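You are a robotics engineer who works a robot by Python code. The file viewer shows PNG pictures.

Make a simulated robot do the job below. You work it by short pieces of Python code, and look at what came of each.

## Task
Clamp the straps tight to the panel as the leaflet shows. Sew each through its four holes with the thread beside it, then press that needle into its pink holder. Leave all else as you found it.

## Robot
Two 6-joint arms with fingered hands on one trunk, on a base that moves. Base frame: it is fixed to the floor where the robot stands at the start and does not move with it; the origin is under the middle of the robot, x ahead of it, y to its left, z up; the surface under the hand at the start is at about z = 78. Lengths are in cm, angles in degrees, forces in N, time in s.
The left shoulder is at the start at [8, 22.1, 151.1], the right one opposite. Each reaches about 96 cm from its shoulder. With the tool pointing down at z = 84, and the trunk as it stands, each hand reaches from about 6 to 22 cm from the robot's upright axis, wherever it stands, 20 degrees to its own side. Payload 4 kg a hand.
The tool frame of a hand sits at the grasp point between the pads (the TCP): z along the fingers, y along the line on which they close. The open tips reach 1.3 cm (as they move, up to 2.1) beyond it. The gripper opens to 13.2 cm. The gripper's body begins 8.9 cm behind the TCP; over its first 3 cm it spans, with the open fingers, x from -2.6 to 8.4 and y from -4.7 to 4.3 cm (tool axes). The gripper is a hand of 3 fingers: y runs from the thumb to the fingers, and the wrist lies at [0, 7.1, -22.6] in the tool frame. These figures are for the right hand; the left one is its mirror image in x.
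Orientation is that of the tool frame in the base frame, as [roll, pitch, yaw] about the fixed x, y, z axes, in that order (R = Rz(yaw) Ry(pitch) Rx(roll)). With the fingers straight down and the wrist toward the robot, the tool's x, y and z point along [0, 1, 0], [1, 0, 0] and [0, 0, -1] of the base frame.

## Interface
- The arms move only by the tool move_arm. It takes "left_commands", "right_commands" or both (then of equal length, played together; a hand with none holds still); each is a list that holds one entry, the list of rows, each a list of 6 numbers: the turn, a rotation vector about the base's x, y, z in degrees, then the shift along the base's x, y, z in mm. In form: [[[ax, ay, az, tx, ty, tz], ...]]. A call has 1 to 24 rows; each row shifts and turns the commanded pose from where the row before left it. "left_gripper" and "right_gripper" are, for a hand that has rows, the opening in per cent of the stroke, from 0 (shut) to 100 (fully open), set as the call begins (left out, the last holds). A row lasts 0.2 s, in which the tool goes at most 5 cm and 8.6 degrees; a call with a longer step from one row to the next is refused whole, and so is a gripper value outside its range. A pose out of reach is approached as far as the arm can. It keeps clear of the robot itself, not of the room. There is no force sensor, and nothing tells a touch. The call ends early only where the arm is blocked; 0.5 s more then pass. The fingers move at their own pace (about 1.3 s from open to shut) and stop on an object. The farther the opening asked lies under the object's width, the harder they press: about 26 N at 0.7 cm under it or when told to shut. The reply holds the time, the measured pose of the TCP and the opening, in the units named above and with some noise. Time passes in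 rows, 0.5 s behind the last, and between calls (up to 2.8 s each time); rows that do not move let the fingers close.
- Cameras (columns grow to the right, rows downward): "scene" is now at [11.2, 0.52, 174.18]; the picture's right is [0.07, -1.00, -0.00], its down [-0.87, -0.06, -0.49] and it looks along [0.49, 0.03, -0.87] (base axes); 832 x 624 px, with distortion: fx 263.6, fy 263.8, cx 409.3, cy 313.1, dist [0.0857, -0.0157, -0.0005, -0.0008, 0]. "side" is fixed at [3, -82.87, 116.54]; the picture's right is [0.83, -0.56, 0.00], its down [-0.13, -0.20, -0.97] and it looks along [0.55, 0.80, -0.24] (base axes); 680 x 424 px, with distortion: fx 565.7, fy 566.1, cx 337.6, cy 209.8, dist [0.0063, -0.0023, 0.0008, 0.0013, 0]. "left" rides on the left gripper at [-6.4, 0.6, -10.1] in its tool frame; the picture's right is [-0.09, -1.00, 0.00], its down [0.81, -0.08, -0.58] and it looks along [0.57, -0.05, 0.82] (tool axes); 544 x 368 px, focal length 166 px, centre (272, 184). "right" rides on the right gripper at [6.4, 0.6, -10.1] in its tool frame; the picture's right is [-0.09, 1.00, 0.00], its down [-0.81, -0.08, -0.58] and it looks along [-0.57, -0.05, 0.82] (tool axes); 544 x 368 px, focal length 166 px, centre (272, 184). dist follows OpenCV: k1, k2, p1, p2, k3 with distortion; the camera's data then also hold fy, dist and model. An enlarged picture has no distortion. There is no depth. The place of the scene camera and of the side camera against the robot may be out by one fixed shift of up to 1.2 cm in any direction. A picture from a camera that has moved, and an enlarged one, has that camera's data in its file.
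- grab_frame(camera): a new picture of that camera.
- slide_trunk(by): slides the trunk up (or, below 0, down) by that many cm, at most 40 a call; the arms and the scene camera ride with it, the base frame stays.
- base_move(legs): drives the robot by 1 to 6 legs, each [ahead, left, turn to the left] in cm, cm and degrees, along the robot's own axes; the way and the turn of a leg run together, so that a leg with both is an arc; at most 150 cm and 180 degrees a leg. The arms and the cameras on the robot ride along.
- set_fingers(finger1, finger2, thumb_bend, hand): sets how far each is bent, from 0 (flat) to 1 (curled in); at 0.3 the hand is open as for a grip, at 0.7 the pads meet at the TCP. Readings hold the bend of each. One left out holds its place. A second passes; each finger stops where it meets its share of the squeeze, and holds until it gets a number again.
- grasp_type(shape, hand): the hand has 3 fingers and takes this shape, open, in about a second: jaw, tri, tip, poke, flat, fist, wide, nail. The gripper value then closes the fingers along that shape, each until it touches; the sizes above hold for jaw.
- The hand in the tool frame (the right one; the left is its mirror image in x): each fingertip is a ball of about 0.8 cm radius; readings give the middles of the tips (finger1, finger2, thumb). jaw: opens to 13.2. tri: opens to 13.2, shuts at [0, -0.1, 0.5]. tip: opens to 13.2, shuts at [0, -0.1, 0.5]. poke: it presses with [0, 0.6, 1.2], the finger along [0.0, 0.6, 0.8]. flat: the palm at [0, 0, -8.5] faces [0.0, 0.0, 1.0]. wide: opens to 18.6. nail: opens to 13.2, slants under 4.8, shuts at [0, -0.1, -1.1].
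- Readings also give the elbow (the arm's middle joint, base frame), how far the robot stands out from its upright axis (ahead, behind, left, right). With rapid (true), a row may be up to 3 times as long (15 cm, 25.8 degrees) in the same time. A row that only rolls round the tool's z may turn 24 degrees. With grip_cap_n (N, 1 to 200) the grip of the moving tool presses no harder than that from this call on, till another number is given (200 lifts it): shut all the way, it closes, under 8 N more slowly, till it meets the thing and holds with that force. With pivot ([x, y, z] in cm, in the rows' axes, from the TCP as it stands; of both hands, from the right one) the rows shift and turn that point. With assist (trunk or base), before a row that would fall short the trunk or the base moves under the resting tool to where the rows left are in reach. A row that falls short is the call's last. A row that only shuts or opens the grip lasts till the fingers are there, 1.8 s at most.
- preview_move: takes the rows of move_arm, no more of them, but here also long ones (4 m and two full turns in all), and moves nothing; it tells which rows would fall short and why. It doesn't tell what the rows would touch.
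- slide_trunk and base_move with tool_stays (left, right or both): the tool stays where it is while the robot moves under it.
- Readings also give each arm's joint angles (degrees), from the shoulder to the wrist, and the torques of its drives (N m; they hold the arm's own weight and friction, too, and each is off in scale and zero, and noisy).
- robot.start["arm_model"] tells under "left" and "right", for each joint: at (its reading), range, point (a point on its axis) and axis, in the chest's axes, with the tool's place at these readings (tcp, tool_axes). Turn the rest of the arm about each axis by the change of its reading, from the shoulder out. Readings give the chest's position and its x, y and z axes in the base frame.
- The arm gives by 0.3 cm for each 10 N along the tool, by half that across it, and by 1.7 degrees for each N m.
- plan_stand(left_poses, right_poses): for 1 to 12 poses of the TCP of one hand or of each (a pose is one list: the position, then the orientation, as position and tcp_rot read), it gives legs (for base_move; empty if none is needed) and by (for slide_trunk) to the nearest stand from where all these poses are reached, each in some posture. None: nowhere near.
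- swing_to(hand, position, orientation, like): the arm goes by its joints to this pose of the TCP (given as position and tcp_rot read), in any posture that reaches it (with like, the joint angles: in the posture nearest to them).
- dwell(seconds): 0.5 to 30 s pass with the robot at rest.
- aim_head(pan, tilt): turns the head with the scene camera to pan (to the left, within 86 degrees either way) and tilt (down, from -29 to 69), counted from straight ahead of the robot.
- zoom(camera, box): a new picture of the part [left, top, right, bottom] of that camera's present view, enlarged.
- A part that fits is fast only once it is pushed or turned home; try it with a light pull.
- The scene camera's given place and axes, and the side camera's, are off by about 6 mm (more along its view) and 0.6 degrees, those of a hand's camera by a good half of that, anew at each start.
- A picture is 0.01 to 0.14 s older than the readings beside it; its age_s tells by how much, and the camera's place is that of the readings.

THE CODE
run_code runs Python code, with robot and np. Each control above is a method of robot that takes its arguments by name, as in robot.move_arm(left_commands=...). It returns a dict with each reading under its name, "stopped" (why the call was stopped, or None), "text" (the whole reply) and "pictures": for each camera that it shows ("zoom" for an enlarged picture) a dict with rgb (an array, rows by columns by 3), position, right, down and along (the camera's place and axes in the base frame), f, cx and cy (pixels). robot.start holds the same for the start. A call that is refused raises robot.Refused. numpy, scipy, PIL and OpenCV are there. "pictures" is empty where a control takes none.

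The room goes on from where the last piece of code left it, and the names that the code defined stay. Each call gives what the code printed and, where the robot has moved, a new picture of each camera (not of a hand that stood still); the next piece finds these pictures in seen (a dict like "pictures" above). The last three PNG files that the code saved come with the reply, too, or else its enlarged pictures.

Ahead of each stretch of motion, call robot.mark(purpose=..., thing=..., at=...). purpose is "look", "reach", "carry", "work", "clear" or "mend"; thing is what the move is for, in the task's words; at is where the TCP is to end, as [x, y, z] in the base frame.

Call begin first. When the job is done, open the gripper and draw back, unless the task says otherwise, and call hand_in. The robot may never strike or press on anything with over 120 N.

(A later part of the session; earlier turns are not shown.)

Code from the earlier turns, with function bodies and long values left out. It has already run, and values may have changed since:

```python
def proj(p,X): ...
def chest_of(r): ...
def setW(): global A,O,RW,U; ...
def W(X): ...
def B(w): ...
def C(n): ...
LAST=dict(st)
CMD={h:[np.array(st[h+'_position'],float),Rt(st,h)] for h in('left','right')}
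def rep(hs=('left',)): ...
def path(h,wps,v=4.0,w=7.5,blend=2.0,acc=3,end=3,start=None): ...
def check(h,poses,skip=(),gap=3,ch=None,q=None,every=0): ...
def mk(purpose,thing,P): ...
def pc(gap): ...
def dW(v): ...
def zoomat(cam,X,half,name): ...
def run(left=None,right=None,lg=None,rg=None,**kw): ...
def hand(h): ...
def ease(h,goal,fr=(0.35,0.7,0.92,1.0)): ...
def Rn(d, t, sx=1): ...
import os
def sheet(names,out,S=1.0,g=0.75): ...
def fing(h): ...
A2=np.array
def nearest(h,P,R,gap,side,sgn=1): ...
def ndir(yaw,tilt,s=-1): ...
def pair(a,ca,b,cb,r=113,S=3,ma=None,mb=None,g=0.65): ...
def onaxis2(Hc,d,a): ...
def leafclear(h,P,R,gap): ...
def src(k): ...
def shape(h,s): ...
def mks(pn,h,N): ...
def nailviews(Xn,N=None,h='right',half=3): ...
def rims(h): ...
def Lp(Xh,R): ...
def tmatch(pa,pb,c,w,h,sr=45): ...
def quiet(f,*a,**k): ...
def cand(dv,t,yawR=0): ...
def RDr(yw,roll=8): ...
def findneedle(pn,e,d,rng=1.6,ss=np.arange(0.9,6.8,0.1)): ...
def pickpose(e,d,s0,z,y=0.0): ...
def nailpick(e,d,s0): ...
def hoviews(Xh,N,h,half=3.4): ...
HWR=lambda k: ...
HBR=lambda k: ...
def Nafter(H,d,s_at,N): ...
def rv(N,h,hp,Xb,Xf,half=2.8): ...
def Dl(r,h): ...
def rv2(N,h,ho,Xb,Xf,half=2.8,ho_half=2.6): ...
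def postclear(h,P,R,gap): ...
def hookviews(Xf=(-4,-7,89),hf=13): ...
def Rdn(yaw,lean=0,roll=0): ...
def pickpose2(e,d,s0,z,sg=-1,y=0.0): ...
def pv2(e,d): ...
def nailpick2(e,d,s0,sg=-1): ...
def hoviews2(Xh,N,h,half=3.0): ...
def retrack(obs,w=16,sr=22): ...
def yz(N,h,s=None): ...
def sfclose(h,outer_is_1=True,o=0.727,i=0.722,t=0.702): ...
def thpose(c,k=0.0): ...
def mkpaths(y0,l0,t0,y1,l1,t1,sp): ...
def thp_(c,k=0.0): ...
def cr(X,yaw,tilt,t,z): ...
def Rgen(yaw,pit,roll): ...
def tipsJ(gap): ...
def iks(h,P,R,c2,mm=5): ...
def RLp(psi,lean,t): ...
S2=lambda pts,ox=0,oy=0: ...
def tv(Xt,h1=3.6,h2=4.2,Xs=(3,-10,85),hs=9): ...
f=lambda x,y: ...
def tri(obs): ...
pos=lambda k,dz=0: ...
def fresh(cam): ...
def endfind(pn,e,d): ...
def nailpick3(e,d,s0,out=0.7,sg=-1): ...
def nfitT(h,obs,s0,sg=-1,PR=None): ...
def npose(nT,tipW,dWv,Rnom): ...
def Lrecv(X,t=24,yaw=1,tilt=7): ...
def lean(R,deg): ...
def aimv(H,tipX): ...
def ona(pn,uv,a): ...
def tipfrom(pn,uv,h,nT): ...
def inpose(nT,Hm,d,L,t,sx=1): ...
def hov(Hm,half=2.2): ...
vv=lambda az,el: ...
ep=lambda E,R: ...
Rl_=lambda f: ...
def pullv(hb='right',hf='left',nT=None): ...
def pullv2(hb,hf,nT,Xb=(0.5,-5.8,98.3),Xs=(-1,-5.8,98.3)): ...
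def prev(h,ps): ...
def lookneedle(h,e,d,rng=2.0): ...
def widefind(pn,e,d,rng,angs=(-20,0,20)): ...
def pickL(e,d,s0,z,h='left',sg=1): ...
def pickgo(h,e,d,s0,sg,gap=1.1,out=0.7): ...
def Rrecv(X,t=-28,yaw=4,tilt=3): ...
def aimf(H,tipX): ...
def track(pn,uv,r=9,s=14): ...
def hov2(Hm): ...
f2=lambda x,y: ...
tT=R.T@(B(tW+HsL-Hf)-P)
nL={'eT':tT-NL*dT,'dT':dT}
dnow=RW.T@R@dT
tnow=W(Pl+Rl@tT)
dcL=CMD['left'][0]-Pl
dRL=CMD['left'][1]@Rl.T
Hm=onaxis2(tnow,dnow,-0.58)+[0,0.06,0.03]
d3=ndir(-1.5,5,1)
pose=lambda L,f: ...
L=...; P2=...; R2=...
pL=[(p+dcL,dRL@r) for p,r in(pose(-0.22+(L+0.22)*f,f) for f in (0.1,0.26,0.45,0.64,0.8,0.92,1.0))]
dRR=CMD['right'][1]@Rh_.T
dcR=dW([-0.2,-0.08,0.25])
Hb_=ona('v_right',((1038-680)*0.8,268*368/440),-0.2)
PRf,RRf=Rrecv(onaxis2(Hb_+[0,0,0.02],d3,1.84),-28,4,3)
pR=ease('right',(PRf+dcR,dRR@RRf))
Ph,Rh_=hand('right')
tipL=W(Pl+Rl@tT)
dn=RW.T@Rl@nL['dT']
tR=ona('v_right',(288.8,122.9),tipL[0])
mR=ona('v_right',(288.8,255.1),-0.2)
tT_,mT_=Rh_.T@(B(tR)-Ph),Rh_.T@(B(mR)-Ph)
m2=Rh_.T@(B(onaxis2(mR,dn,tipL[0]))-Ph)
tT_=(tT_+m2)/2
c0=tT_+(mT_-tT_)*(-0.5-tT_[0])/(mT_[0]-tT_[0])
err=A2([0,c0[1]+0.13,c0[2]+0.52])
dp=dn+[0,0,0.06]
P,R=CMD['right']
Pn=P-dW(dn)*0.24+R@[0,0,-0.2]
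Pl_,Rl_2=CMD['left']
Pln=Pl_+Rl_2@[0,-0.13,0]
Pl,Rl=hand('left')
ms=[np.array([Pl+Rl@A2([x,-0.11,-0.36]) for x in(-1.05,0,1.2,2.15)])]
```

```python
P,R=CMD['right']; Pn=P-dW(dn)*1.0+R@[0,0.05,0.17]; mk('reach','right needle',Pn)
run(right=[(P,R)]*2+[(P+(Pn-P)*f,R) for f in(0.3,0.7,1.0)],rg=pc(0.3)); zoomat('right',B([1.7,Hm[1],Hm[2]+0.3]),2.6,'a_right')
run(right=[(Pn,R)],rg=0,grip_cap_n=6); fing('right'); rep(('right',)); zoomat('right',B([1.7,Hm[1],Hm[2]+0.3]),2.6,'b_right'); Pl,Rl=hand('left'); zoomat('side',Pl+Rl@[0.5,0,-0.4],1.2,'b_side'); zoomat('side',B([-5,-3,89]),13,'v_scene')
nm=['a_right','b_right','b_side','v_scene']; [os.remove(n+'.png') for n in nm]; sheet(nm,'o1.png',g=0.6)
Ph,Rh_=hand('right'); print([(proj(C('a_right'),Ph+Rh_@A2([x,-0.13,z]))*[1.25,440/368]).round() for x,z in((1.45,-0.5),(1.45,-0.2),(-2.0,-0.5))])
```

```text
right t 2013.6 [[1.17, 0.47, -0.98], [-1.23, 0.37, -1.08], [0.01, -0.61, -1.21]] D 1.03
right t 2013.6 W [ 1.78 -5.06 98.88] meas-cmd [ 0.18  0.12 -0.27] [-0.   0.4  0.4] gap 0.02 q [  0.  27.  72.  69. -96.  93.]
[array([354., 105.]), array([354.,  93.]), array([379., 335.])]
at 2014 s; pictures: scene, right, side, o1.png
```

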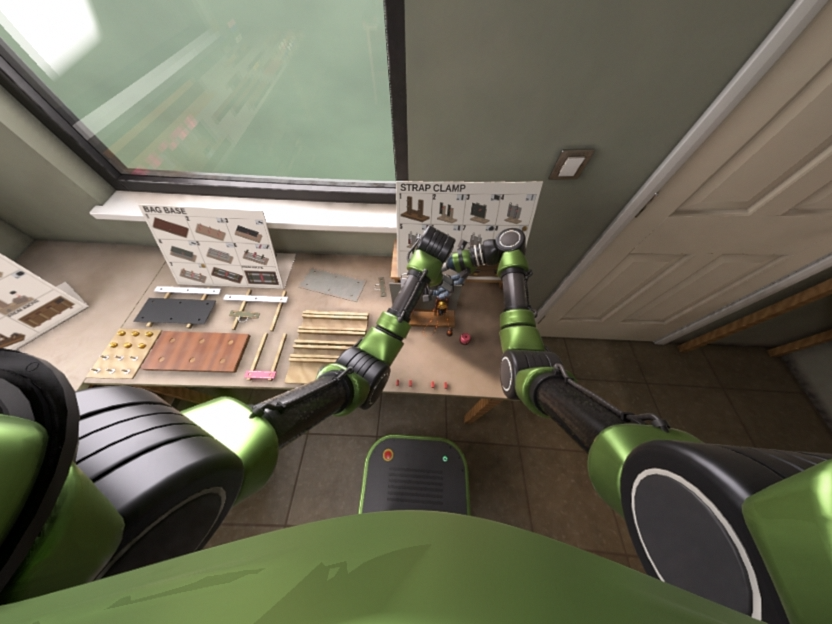

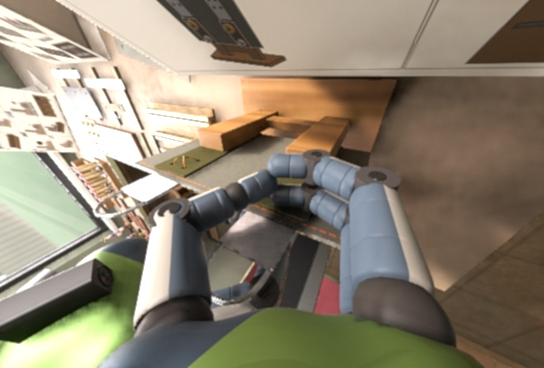

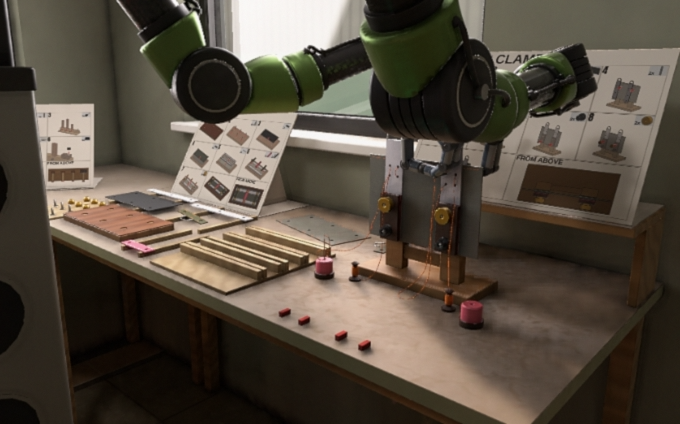

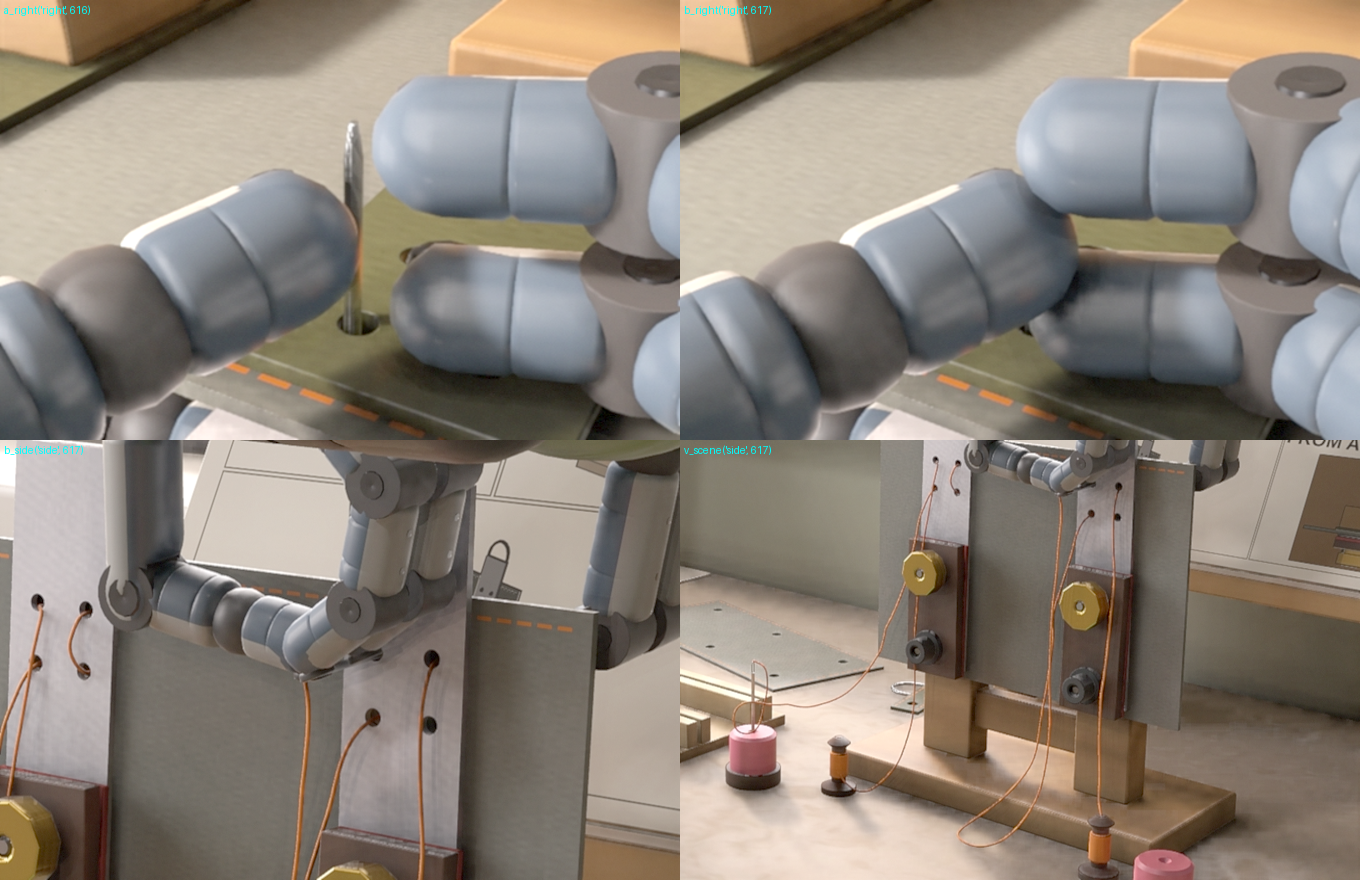

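```python
ch=chest_of(LAST); Ph,Rh_=hand('right'); nR={'eT':A2([-6.0,-0.25,-0.38]),'dT':A2([1,0.02,0.])}; R0=CMD['right'][1]; dcR=CMD['right'][0]-Ph
dx=RW.T@Rh_[:,0]; dpull=A2([1,0.02,0.075]); Hb=A2([-0.2,-5.0,99.25])
epR=lambda E,R:(B(E)-R@nR['eT']+dcR,R)
w0=[(CMD['right'][0]+dW(dpull)*k,R0) for k in(0.15,0.5,1.1,1.9,2.8,3.6,4.3)]; e1_=W(w0[-1][0]-dcR+R0@nR['eT']); print('eye after straight pull',e1_)
RA=RW@Rn(ndir(-15,10,1),-26,1); RB=RW@Rn(ndir(-50,10,1),-18,1); RC=RW@Rn(ndir(-72,8,1),-10,1)
vR=A2([0.07,-0.985,0.16]); vR/=np.linalg.norm(vR)
wps=[epR(A2([0.9,-6.3,100.2]),RA),epR(A2([1.6,-13,101]),RB),epR(Hb+22*vR,RC),epR(Hb+36*vR,RC)]
pR=w0+path('right',wps,v=1.9,w=5,blend=2,acc=1,end=4,start=w0[-1]); ext=path('right',[epR(Hb+47*vR,RC)],start=pR[-1]); check('right',pR+ext,gap=0,every=5)
lf=[leafclear('right',p-dcR,r,-0.6)[0] for p,r in pR]; print(lf); ok,t=prev('right',pR+ext); print(ok,t); assert ok and min(lf)>0.7
P,R=CMD['left']; pL=[(P,R)]*2+path('left',[(P+dW([-1.4,0.1,0.8]),lean(R,-2)),(P+dW([-3.2,0,2.4]),lean(R,-7))],v=1.0,blend=0.8,acc=2,end=3); check('left',pL,gap=1.3); assert prev('left',pL)[0]
mk('work','right thread',pR[-1][0]); run(right=[tuple(CMD['right'])]*3+pR,left=pL,lg=pc(1.3)); fing('right'); rep(('left','right'))
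def pullv3():
    zoomat('left',B([-2,-5,96]),5,'v_b'); P,R=hand('right'); zoomat('right',P+R@(nR['eT']*0.3),4.5,'v_f'); zoomat('side',B([-2,-5,95]),5,'v_side'); zoomat('scene',B([0,-25,100]),25,'v_scene')
    nm=['v_b','v_f','v_side','v_scene']; [os.remove(n+'.png') for n in nm]; sheet(nm,'o1.png',g=0.6)
pullv3()
```

```text
eye after straight pull [-0.02 -5.38 99.25]
   0 [ 1.7 -5.2 99.2] [  0.  28.  70.  69. -95.  93.] [(-0.1, 'gR', 'tip'), (0.1, 'pan', 'finger')]
   5 [ 5.2 -5.1 99.4] [  0.  34.  60.  69. -94.  89.] [(2.0, 'leaflet', 'cam'), (3.4, 'gR', 'tip')]
   10 [  6.4  -8.2 101. ] [  1.  24.  80.  62. -80. 100.] [(2.7, 'leaflet', 'tip'), (3.8, 'pan', 'finger')]
   15 [  5.7 -14.5 101.7] [  3.  17.  95.  45. -69. 121.] [(4.1, 'leaflet', 'tip'), (5.6, 'pan', 'tip')]
   20 [  4.4 -22.9 102.5] [  7.  15. 101.  29. -68. 137.] [(5.6, 'leaflet', 'tip'), (8.5, 'shelf', 'tip')]
   25 [  3.1 -32.2 103.5] [ 14.  17. 102.  21. -72. 145.] [(7.1, 'leaflet', 'tip'), (9.9, 'shelf', 'tip')]
   30 [  3.6 -41.6 105. ] [ 24.  23.  95.  27. -75. 138.] [(12.6, 'shelf', 'tip'), (14.4, 'legR', 'tip')]
   35 [  4.  -47.5 105.9] [ 30.  28.  89.  31. -77. 133.] [(16.5, 'shelf', 'tip'), (16.5, 'wall', 'finger')]
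right 40 rows; ikerr 0.0 joint margin (np.float64(19.6), 0, array([  0.,  28.,  70.,  69., -95.,  93.])) max step 7 end q [ 37.  38.  75.  36. -77. 124.] 
   clear [(-0.1, 'gR', 'tip', 0), (0.1, 'pan', 'finger', 0), (0.3, 'sR', 'tip', 0), (1.4, 'leaflet', 'cam', 6)]
[5.3, 5.0, 4.5, 3.8, 3.1, 2.4, 1.8, 2.2, 2.5, 2.8, 3.2, 3.6, 3.9, 4.2, 4.5, 4.7, 5.0, 5.4, 5.8, 6.1, 6.2, 6.3, 6.5, 6.6, 6.7, 6.9, 6.9, 7.0, 7.0, 7.1, 7.1, 7.1, 7.2, 7.2, 7.2]
True every row is in reach
right fingertips at the last pose, as now bent (base frame): [[88.8, -65.1, 108.3], [87.6, -63.0, 108.1], [89.1, -63.5, 108.5]]
left 8 rows; ikerr 0.0 joint margin (np.float64(2.5), 6, array([ -29.,   20.,   96.,  -19., -112.,  -69.])) max step 3 end q [ -29.   20.   97.  -19. -112.  -69.] 
   clear [(0.1, 'sR', 'tip', 0), (0.4, 'pan', 'tip', 0), (0.5, 'sL', 'palm', 0), (1.8, 'gR', 'tip', 3)]
right t 2024.1 [[1.17, 0.47, -0.98], [-1.16, 0.53, -1.09], [-0.02, -0.53, -1.26]] D 1.03
left t 2024.1 W [ -6.33  -5.02 101.17] meas-cmd [ 0.04 -0.19 -0.01] [0.4 0.  0.2] gap 1.28 q [ -30.   20.   98.  -20. -113.  -69.]
right t 2024.1 W [  4.04 -46.08 105.56] meas-cmd [ 0.14  0.18 -0.18] [0.  0.2 0.2] gap 0.02 q [ 28.  26.  91.  31. -77. 134.]
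at 2024 s; pictures: scene, right, left, side, o1.png
```

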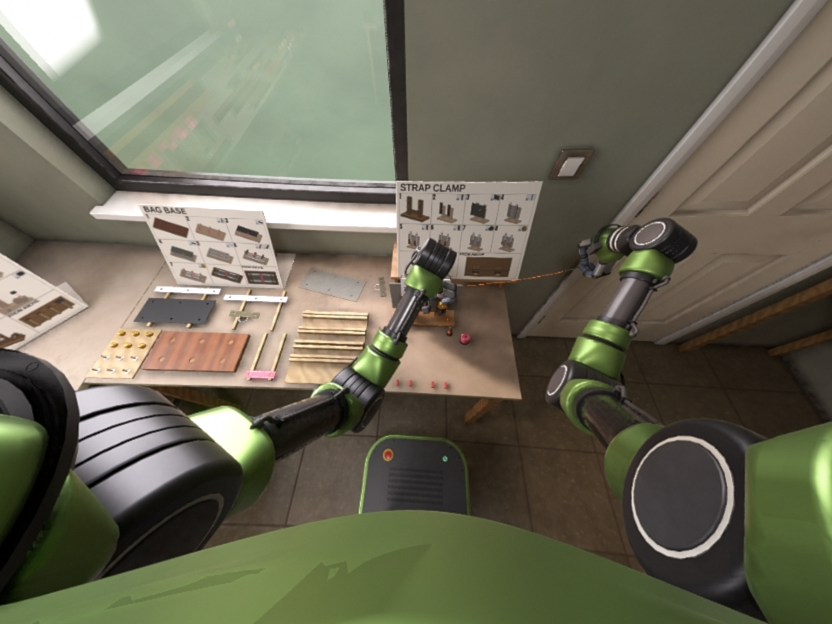

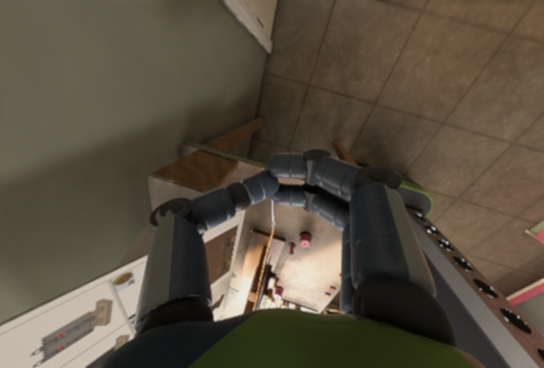

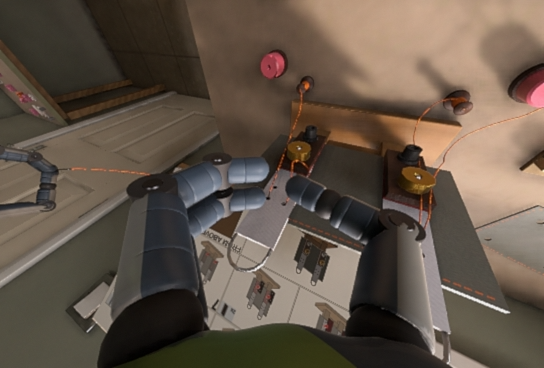

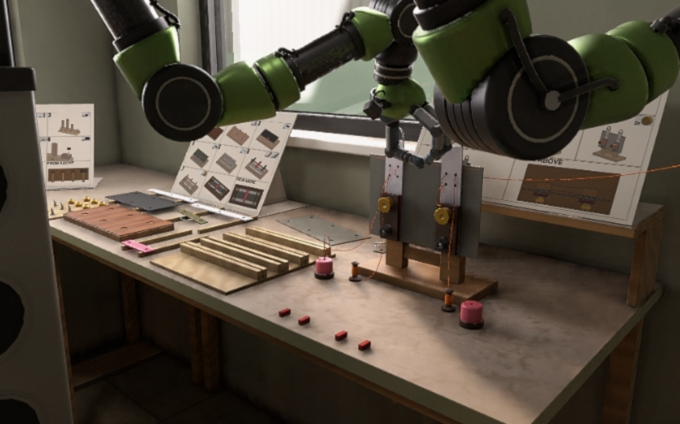

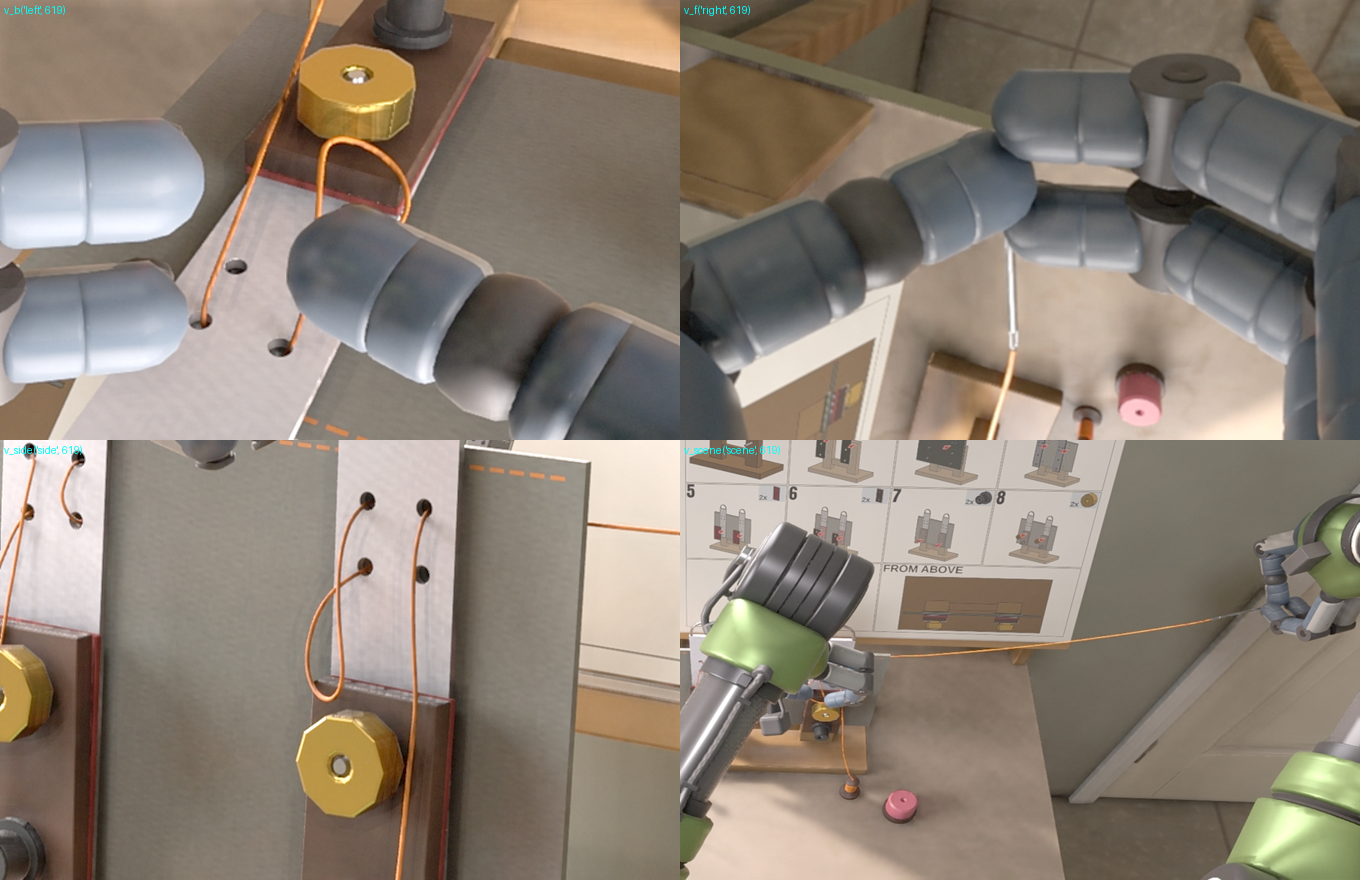

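```python
import time,inspect
pullv3()
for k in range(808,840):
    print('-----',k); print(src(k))
```

```text
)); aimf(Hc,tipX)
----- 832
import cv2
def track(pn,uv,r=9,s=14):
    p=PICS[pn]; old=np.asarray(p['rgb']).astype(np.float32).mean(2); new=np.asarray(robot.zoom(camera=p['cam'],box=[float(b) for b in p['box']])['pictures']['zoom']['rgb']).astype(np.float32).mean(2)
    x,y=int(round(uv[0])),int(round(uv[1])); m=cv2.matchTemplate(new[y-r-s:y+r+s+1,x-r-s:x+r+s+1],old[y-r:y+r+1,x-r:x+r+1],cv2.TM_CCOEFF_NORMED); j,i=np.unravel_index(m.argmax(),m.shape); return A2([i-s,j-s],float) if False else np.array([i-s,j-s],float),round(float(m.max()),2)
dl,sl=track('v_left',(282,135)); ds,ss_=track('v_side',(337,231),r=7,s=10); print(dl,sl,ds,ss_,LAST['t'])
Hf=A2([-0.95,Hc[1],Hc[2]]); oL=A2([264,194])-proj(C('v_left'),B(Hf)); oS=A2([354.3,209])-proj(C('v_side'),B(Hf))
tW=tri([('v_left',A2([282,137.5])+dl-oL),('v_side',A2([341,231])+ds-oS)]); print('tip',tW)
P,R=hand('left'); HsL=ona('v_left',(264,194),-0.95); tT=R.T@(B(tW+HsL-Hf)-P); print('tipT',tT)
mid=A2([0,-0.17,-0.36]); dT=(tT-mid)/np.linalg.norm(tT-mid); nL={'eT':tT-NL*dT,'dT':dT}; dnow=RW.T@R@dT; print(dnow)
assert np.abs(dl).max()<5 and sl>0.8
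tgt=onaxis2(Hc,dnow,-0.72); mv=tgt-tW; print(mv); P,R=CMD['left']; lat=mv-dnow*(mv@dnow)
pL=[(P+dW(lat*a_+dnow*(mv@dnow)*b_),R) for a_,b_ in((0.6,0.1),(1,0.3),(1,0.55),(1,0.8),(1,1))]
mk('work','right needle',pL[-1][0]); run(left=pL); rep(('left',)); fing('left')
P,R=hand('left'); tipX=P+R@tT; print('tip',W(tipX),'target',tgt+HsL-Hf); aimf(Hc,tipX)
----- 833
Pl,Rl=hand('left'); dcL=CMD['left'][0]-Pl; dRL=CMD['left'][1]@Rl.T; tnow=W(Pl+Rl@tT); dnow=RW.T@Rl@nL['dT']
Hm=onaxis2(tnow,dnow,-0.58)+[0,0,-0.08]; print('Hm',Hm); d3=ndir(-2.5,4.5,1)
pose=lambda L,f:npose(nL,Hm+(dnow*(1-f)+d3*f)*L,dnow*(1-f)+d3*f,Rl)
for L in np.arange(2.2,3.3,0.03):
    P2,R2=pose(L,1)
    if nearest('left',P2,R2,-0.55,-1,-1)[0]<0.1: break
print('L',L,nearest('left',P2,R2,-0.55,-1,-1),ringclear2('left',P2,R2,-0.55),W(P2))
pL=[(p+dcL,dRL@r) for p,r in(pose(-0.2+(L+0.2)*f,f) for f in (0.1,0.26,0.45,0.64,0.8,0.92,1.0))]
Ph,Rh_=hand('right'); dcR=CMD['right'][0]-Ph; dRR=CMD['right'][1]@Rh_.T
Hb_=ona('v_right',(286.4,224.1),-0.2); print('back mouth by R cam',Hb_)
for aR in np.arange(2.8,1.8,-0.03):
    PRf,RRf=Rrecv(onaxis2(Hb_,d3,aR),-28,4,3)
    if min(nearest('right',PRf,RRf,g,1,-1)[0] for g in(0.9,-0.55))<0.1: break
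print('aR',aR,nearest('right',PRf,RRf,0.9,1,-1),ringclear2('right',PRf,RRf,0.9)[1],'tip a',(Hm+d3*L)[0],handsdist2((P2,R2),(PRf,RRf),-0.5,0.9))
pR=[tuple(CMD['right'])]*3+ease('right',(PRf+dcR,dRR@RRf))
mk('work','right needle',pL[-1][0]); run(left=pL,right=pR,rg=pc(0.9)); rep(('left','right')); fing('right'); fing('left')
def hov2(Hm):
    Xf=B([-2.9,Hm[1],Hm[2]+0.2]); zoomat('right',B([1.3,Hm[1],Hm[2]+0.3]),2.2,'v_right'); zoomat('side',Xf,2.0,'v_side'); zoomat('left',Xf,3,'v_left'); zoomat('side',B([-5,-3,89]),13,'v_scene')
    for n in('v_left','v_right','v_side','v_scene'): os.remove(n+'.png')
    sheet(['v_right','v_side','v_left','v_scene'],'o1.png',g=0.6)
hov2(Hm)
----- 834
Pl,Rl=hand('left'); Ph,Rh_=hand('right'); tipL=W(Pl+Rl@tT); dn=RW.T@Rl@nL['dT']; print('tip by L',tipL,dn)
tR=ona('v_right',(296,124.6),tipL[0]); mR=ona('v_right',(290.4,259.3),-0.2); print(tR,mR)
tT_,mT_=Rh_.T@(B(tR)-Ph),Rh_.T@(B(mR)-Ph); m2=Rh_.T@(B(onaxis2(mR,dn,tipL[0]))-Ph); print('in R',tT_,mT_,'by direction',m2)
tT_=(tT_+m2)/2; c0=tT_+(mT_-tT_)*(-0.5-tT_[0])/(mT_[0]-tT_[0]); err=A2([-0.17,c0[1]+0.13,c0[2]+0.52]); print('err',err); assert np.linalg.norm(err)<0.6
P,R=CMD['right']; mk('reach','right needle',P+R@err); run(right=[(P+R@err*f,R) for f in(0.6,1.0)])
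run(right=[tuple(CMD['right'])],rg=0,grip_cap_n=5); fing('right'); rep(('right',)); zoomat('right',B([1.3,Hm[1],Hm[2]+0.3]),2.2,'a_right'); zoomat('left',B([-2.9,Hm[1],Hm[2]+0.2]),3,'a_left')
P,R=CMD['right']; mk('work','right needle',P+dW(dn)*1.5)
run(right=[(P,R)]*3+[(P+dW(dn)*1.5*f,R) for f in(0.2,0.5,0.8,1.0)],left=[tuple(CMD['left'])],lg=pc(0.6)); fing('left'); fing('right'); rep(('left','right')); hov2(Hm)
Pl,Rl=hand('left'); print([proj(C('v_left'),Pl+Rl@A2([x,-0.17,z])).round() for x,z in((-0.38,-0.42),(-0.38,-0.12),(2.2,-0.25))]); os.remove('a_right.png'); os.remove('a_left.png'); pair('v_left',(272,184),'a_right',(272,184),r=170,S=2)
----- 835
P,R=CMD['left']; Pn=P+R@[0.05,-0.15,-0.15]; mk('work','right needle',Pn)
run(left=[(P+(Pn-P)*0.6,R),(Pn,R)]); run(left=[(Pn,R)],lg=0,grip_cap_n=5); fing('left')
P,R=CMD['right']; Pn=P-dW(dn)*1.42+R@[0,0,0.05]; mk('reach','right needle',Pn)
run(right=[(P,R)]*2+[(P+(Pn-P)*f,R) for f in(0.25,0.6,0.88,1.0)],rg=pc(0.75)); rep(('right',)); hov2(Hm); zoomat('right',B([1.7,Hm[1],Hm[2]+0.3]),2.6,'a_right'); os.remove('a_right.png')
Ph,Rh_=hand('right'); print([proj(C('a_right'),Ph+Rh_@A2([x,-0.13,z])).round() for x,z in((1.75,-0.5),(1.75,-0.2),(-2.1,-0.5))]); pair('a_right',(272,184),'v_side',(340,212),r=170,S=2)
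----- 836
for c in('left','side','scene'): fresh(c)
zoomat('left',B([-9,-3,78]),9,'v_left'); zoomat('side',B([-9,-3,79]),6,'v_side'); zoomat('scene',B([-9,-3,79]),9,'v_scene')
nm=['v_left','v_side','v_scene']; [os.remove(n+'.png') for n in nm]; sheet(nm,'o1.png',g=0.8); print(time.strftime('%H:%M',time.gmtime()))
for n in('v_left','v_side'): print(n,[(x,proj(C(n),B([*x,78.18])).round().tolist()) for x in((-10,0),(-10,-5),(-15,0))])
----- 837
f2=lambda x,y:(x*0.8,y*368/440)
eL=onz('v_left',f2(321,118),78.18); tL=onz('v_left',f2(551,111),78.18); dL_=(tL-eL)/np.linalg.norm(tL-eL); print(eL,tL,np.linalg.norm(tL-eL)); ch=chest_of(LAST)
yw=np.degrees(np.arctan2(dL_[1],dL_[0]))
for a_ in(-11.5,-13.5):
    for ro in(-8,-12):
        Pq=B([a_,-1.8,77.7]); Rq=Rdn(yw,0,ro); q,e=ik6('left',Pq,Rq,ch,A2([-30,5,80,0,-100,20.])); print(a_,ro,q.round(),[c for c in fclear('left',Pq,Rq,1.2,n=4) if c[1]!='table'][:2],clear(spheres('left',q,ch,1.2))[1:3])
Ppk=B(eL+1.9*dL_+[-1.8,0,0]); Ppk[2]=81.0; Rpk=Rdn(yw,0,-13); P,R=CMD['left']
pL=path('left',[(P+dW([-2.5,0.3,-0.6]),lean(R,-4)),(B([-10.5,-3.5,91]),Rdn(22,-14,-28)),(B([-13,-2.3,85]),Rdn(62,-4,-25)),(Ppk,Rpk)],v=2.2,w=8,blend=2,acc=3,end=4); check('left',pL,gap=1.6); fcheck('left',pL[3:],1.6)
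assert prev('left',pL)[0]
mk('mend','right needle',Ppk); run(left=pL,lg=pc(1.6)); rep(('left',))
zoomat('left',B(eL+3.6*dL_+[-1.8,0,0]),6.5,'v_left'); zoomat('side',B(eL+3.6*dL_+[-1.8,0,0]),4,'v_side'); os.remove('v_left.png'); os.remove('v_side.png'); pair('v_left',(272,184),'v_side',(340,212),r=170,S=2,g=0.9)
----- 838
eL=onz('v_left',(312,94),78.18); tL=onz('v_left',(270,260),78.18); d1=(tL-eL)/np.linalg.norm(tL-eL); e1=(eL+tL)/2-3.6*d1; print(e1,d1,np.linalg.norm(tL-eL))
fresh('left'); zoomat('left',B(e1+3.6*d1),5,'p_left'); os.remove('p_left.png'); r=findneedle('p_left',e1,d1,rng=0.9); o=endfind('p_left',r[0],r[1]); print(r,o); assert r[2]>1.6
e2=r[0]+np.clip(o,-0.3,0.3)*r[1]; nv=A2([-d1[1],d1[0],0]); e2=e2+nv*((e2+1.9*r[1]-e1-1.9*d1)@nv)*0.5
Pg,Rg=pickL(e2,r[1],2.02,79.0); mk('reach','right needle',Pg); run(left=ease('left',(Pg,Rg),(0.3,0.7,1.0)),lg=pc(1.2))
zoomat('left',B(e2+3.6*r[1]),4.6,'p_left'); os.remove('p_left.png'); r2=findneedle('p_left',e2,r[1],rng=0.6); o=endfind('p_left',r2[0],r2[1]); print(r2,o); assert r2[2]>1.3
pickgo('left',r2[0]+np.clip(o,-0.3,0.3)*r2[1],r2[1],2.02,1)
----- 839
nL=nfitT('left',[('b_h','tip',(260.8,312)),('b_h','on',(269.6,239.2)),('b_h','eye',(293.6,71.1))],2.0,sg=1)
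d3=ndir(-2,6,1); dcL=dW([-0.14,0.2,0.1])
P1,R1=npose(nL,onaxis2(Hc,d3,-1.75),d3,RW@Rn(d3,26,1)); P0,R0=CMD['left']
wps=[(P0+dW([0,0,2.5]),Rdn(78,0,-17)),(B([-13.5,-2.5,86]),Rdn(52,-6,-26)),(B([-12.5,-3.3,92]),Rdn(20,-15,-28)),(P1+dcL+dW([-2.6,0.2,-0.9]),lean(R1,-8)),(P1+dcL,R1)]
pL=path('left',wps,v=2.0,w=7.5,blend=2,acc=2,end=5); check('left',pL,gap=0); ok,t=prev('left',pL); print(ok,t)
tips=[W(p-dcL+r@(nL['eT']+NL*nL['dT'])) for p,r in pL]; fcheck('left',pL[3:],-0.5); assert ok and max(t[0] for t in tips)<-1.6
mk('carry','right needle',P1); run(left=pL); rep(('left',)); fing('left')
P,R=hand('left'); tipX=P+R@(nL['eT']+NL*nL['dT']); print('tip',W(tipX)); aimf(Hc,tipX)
at 2024 s; pictures: o1.png
```

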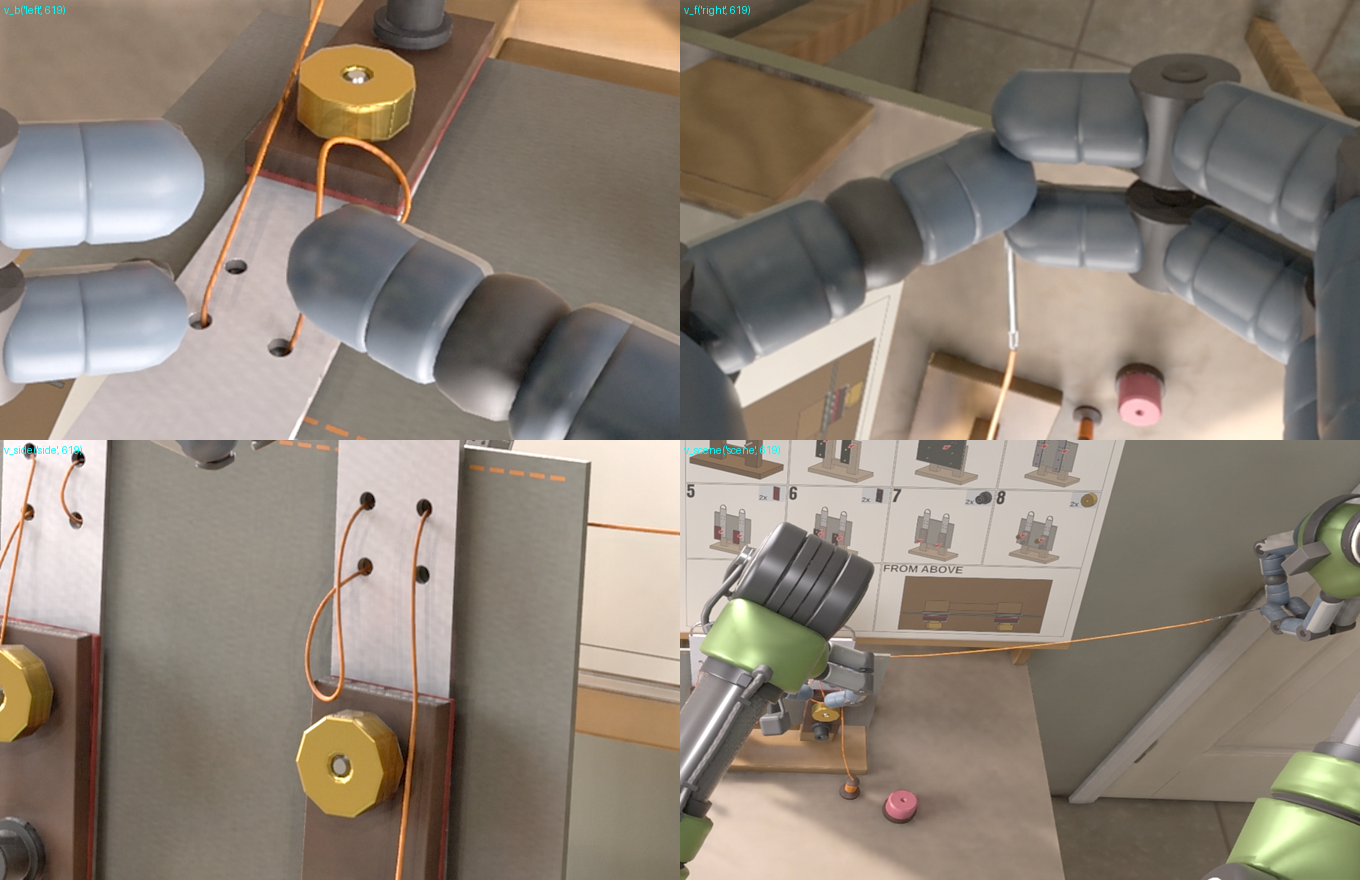

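```python
pR=path('right',[epR(Hb+42.5*vR,RC)],v=0.9,acc=2,end=3); mk('work','right thread',pR[-1][0]); run(right=pR); fing('right'); rep(('right',))
def pullv4():
    zoomat('left',B([-1.5,-5.5,98]),3.5,'v_b'); P,R=hand('right'); zoomat('right',P+R@(nR['eT']*0.3),4.5,'v_f'); zoomat('side',B([-1.5,-5.5,98]),2.5,'v_side'); zoomat('side',B([0,-8,90]),13,'v_scene')
    nm=['v_b','v_f','v_side','v_scene']; [os.remove(n+'.png') for n in nm]; sheet(nm,'o1.png',g=0.6)
pullv4()
```

```text
right t 2026.5 [[1.17, 0.47, -0.98], [-1.16, 0.53, -1.09], [-0.02, -0.53, -1.26]] D 1.03
right t 2026.5 W [  4.53 -52.28 106.46] meas-cmd [ 0.17  0.38 -0.32] [0.  0.2 0.2] gap 0.02 q [ 34.  32.  83.  34. -78. 129.]
at 2028 s; pictures: scene, right, side, o1.png
```

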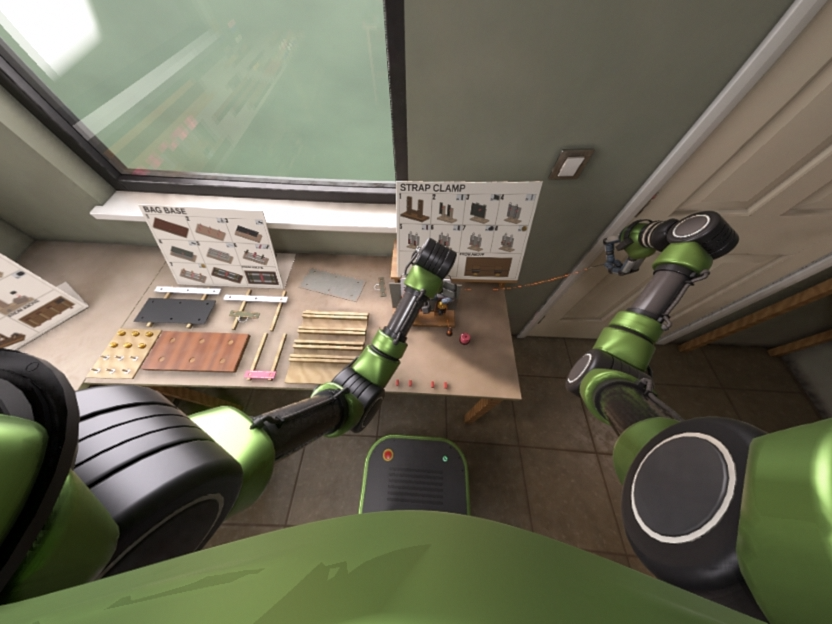

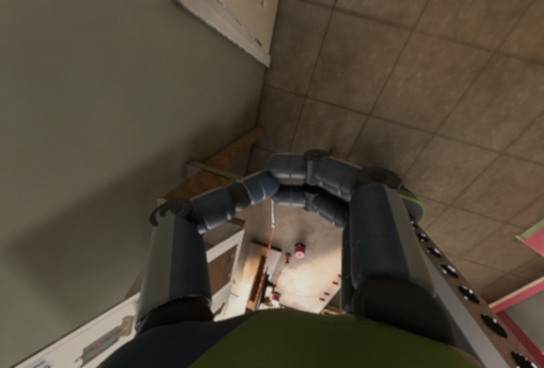

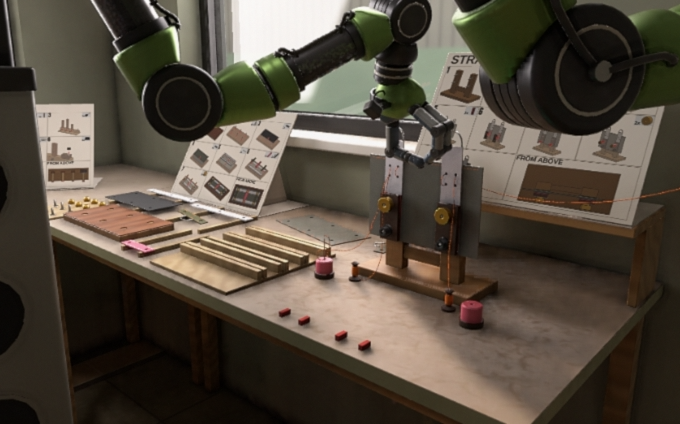

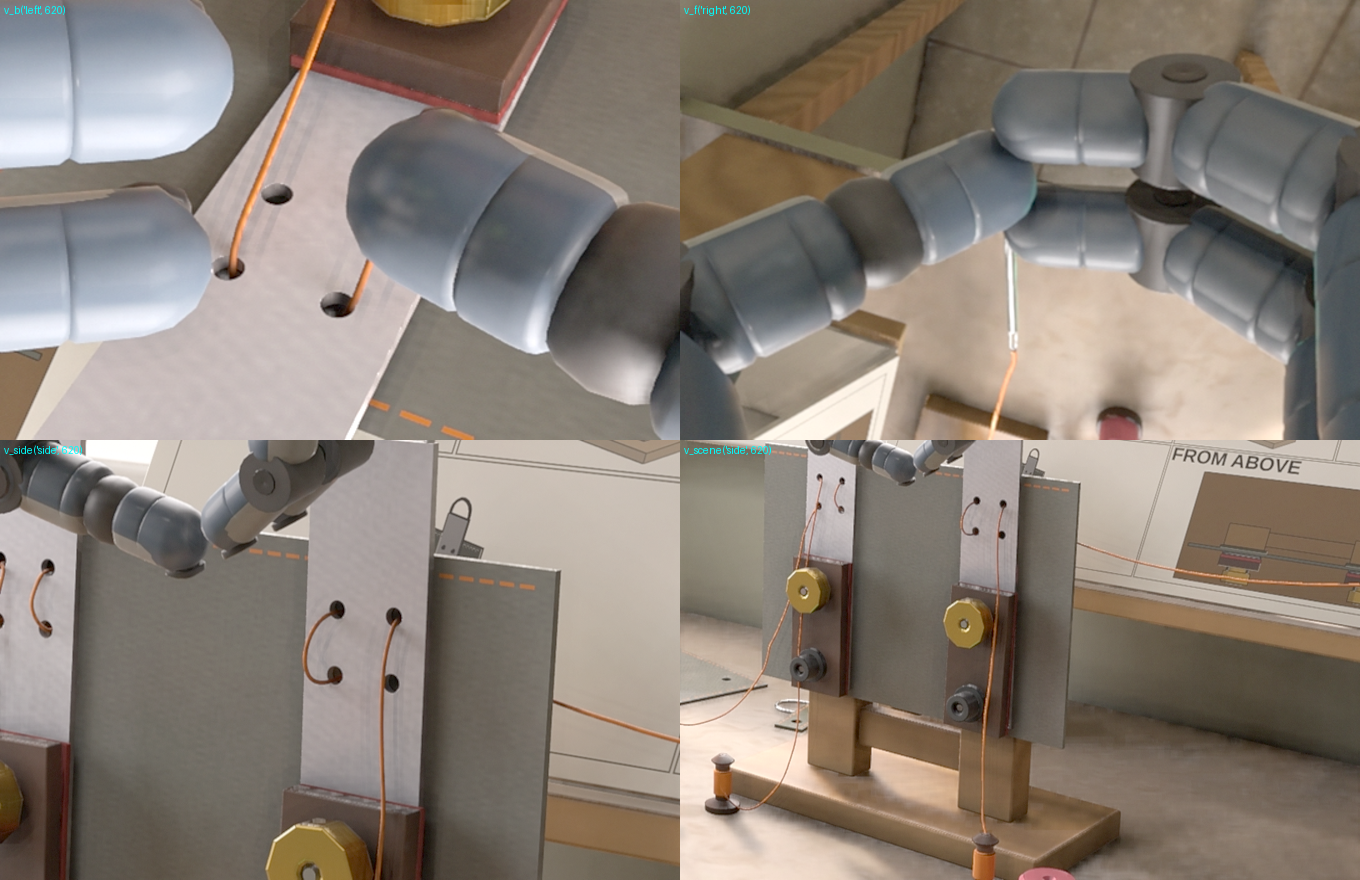

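```python
pR=path('right',[epR(Hb+44.6*vR,RC)],v=0.6,acc=2,end=2); mk('work','right thread',pR[-1][0]); run(right=pR); fing('right'); rep(('right',)); pullv4()
```

```text
right t 2029.1 [[1.17, 0.47, -0.98], [-1.16, 0.53, -1.09], [-0.02, -0.53, -1.26]] D 1.03
right t 2029.1 W [  4.59 -54.5  106.93] meas-cmd [ 0.08  0.23 -0.19] [0.  0.2 0.2] gap 0.02 q [ 36.  34.  80.  35. -78. 127.]
at 2029 s; pictures: scene, right, side, o1.png
```

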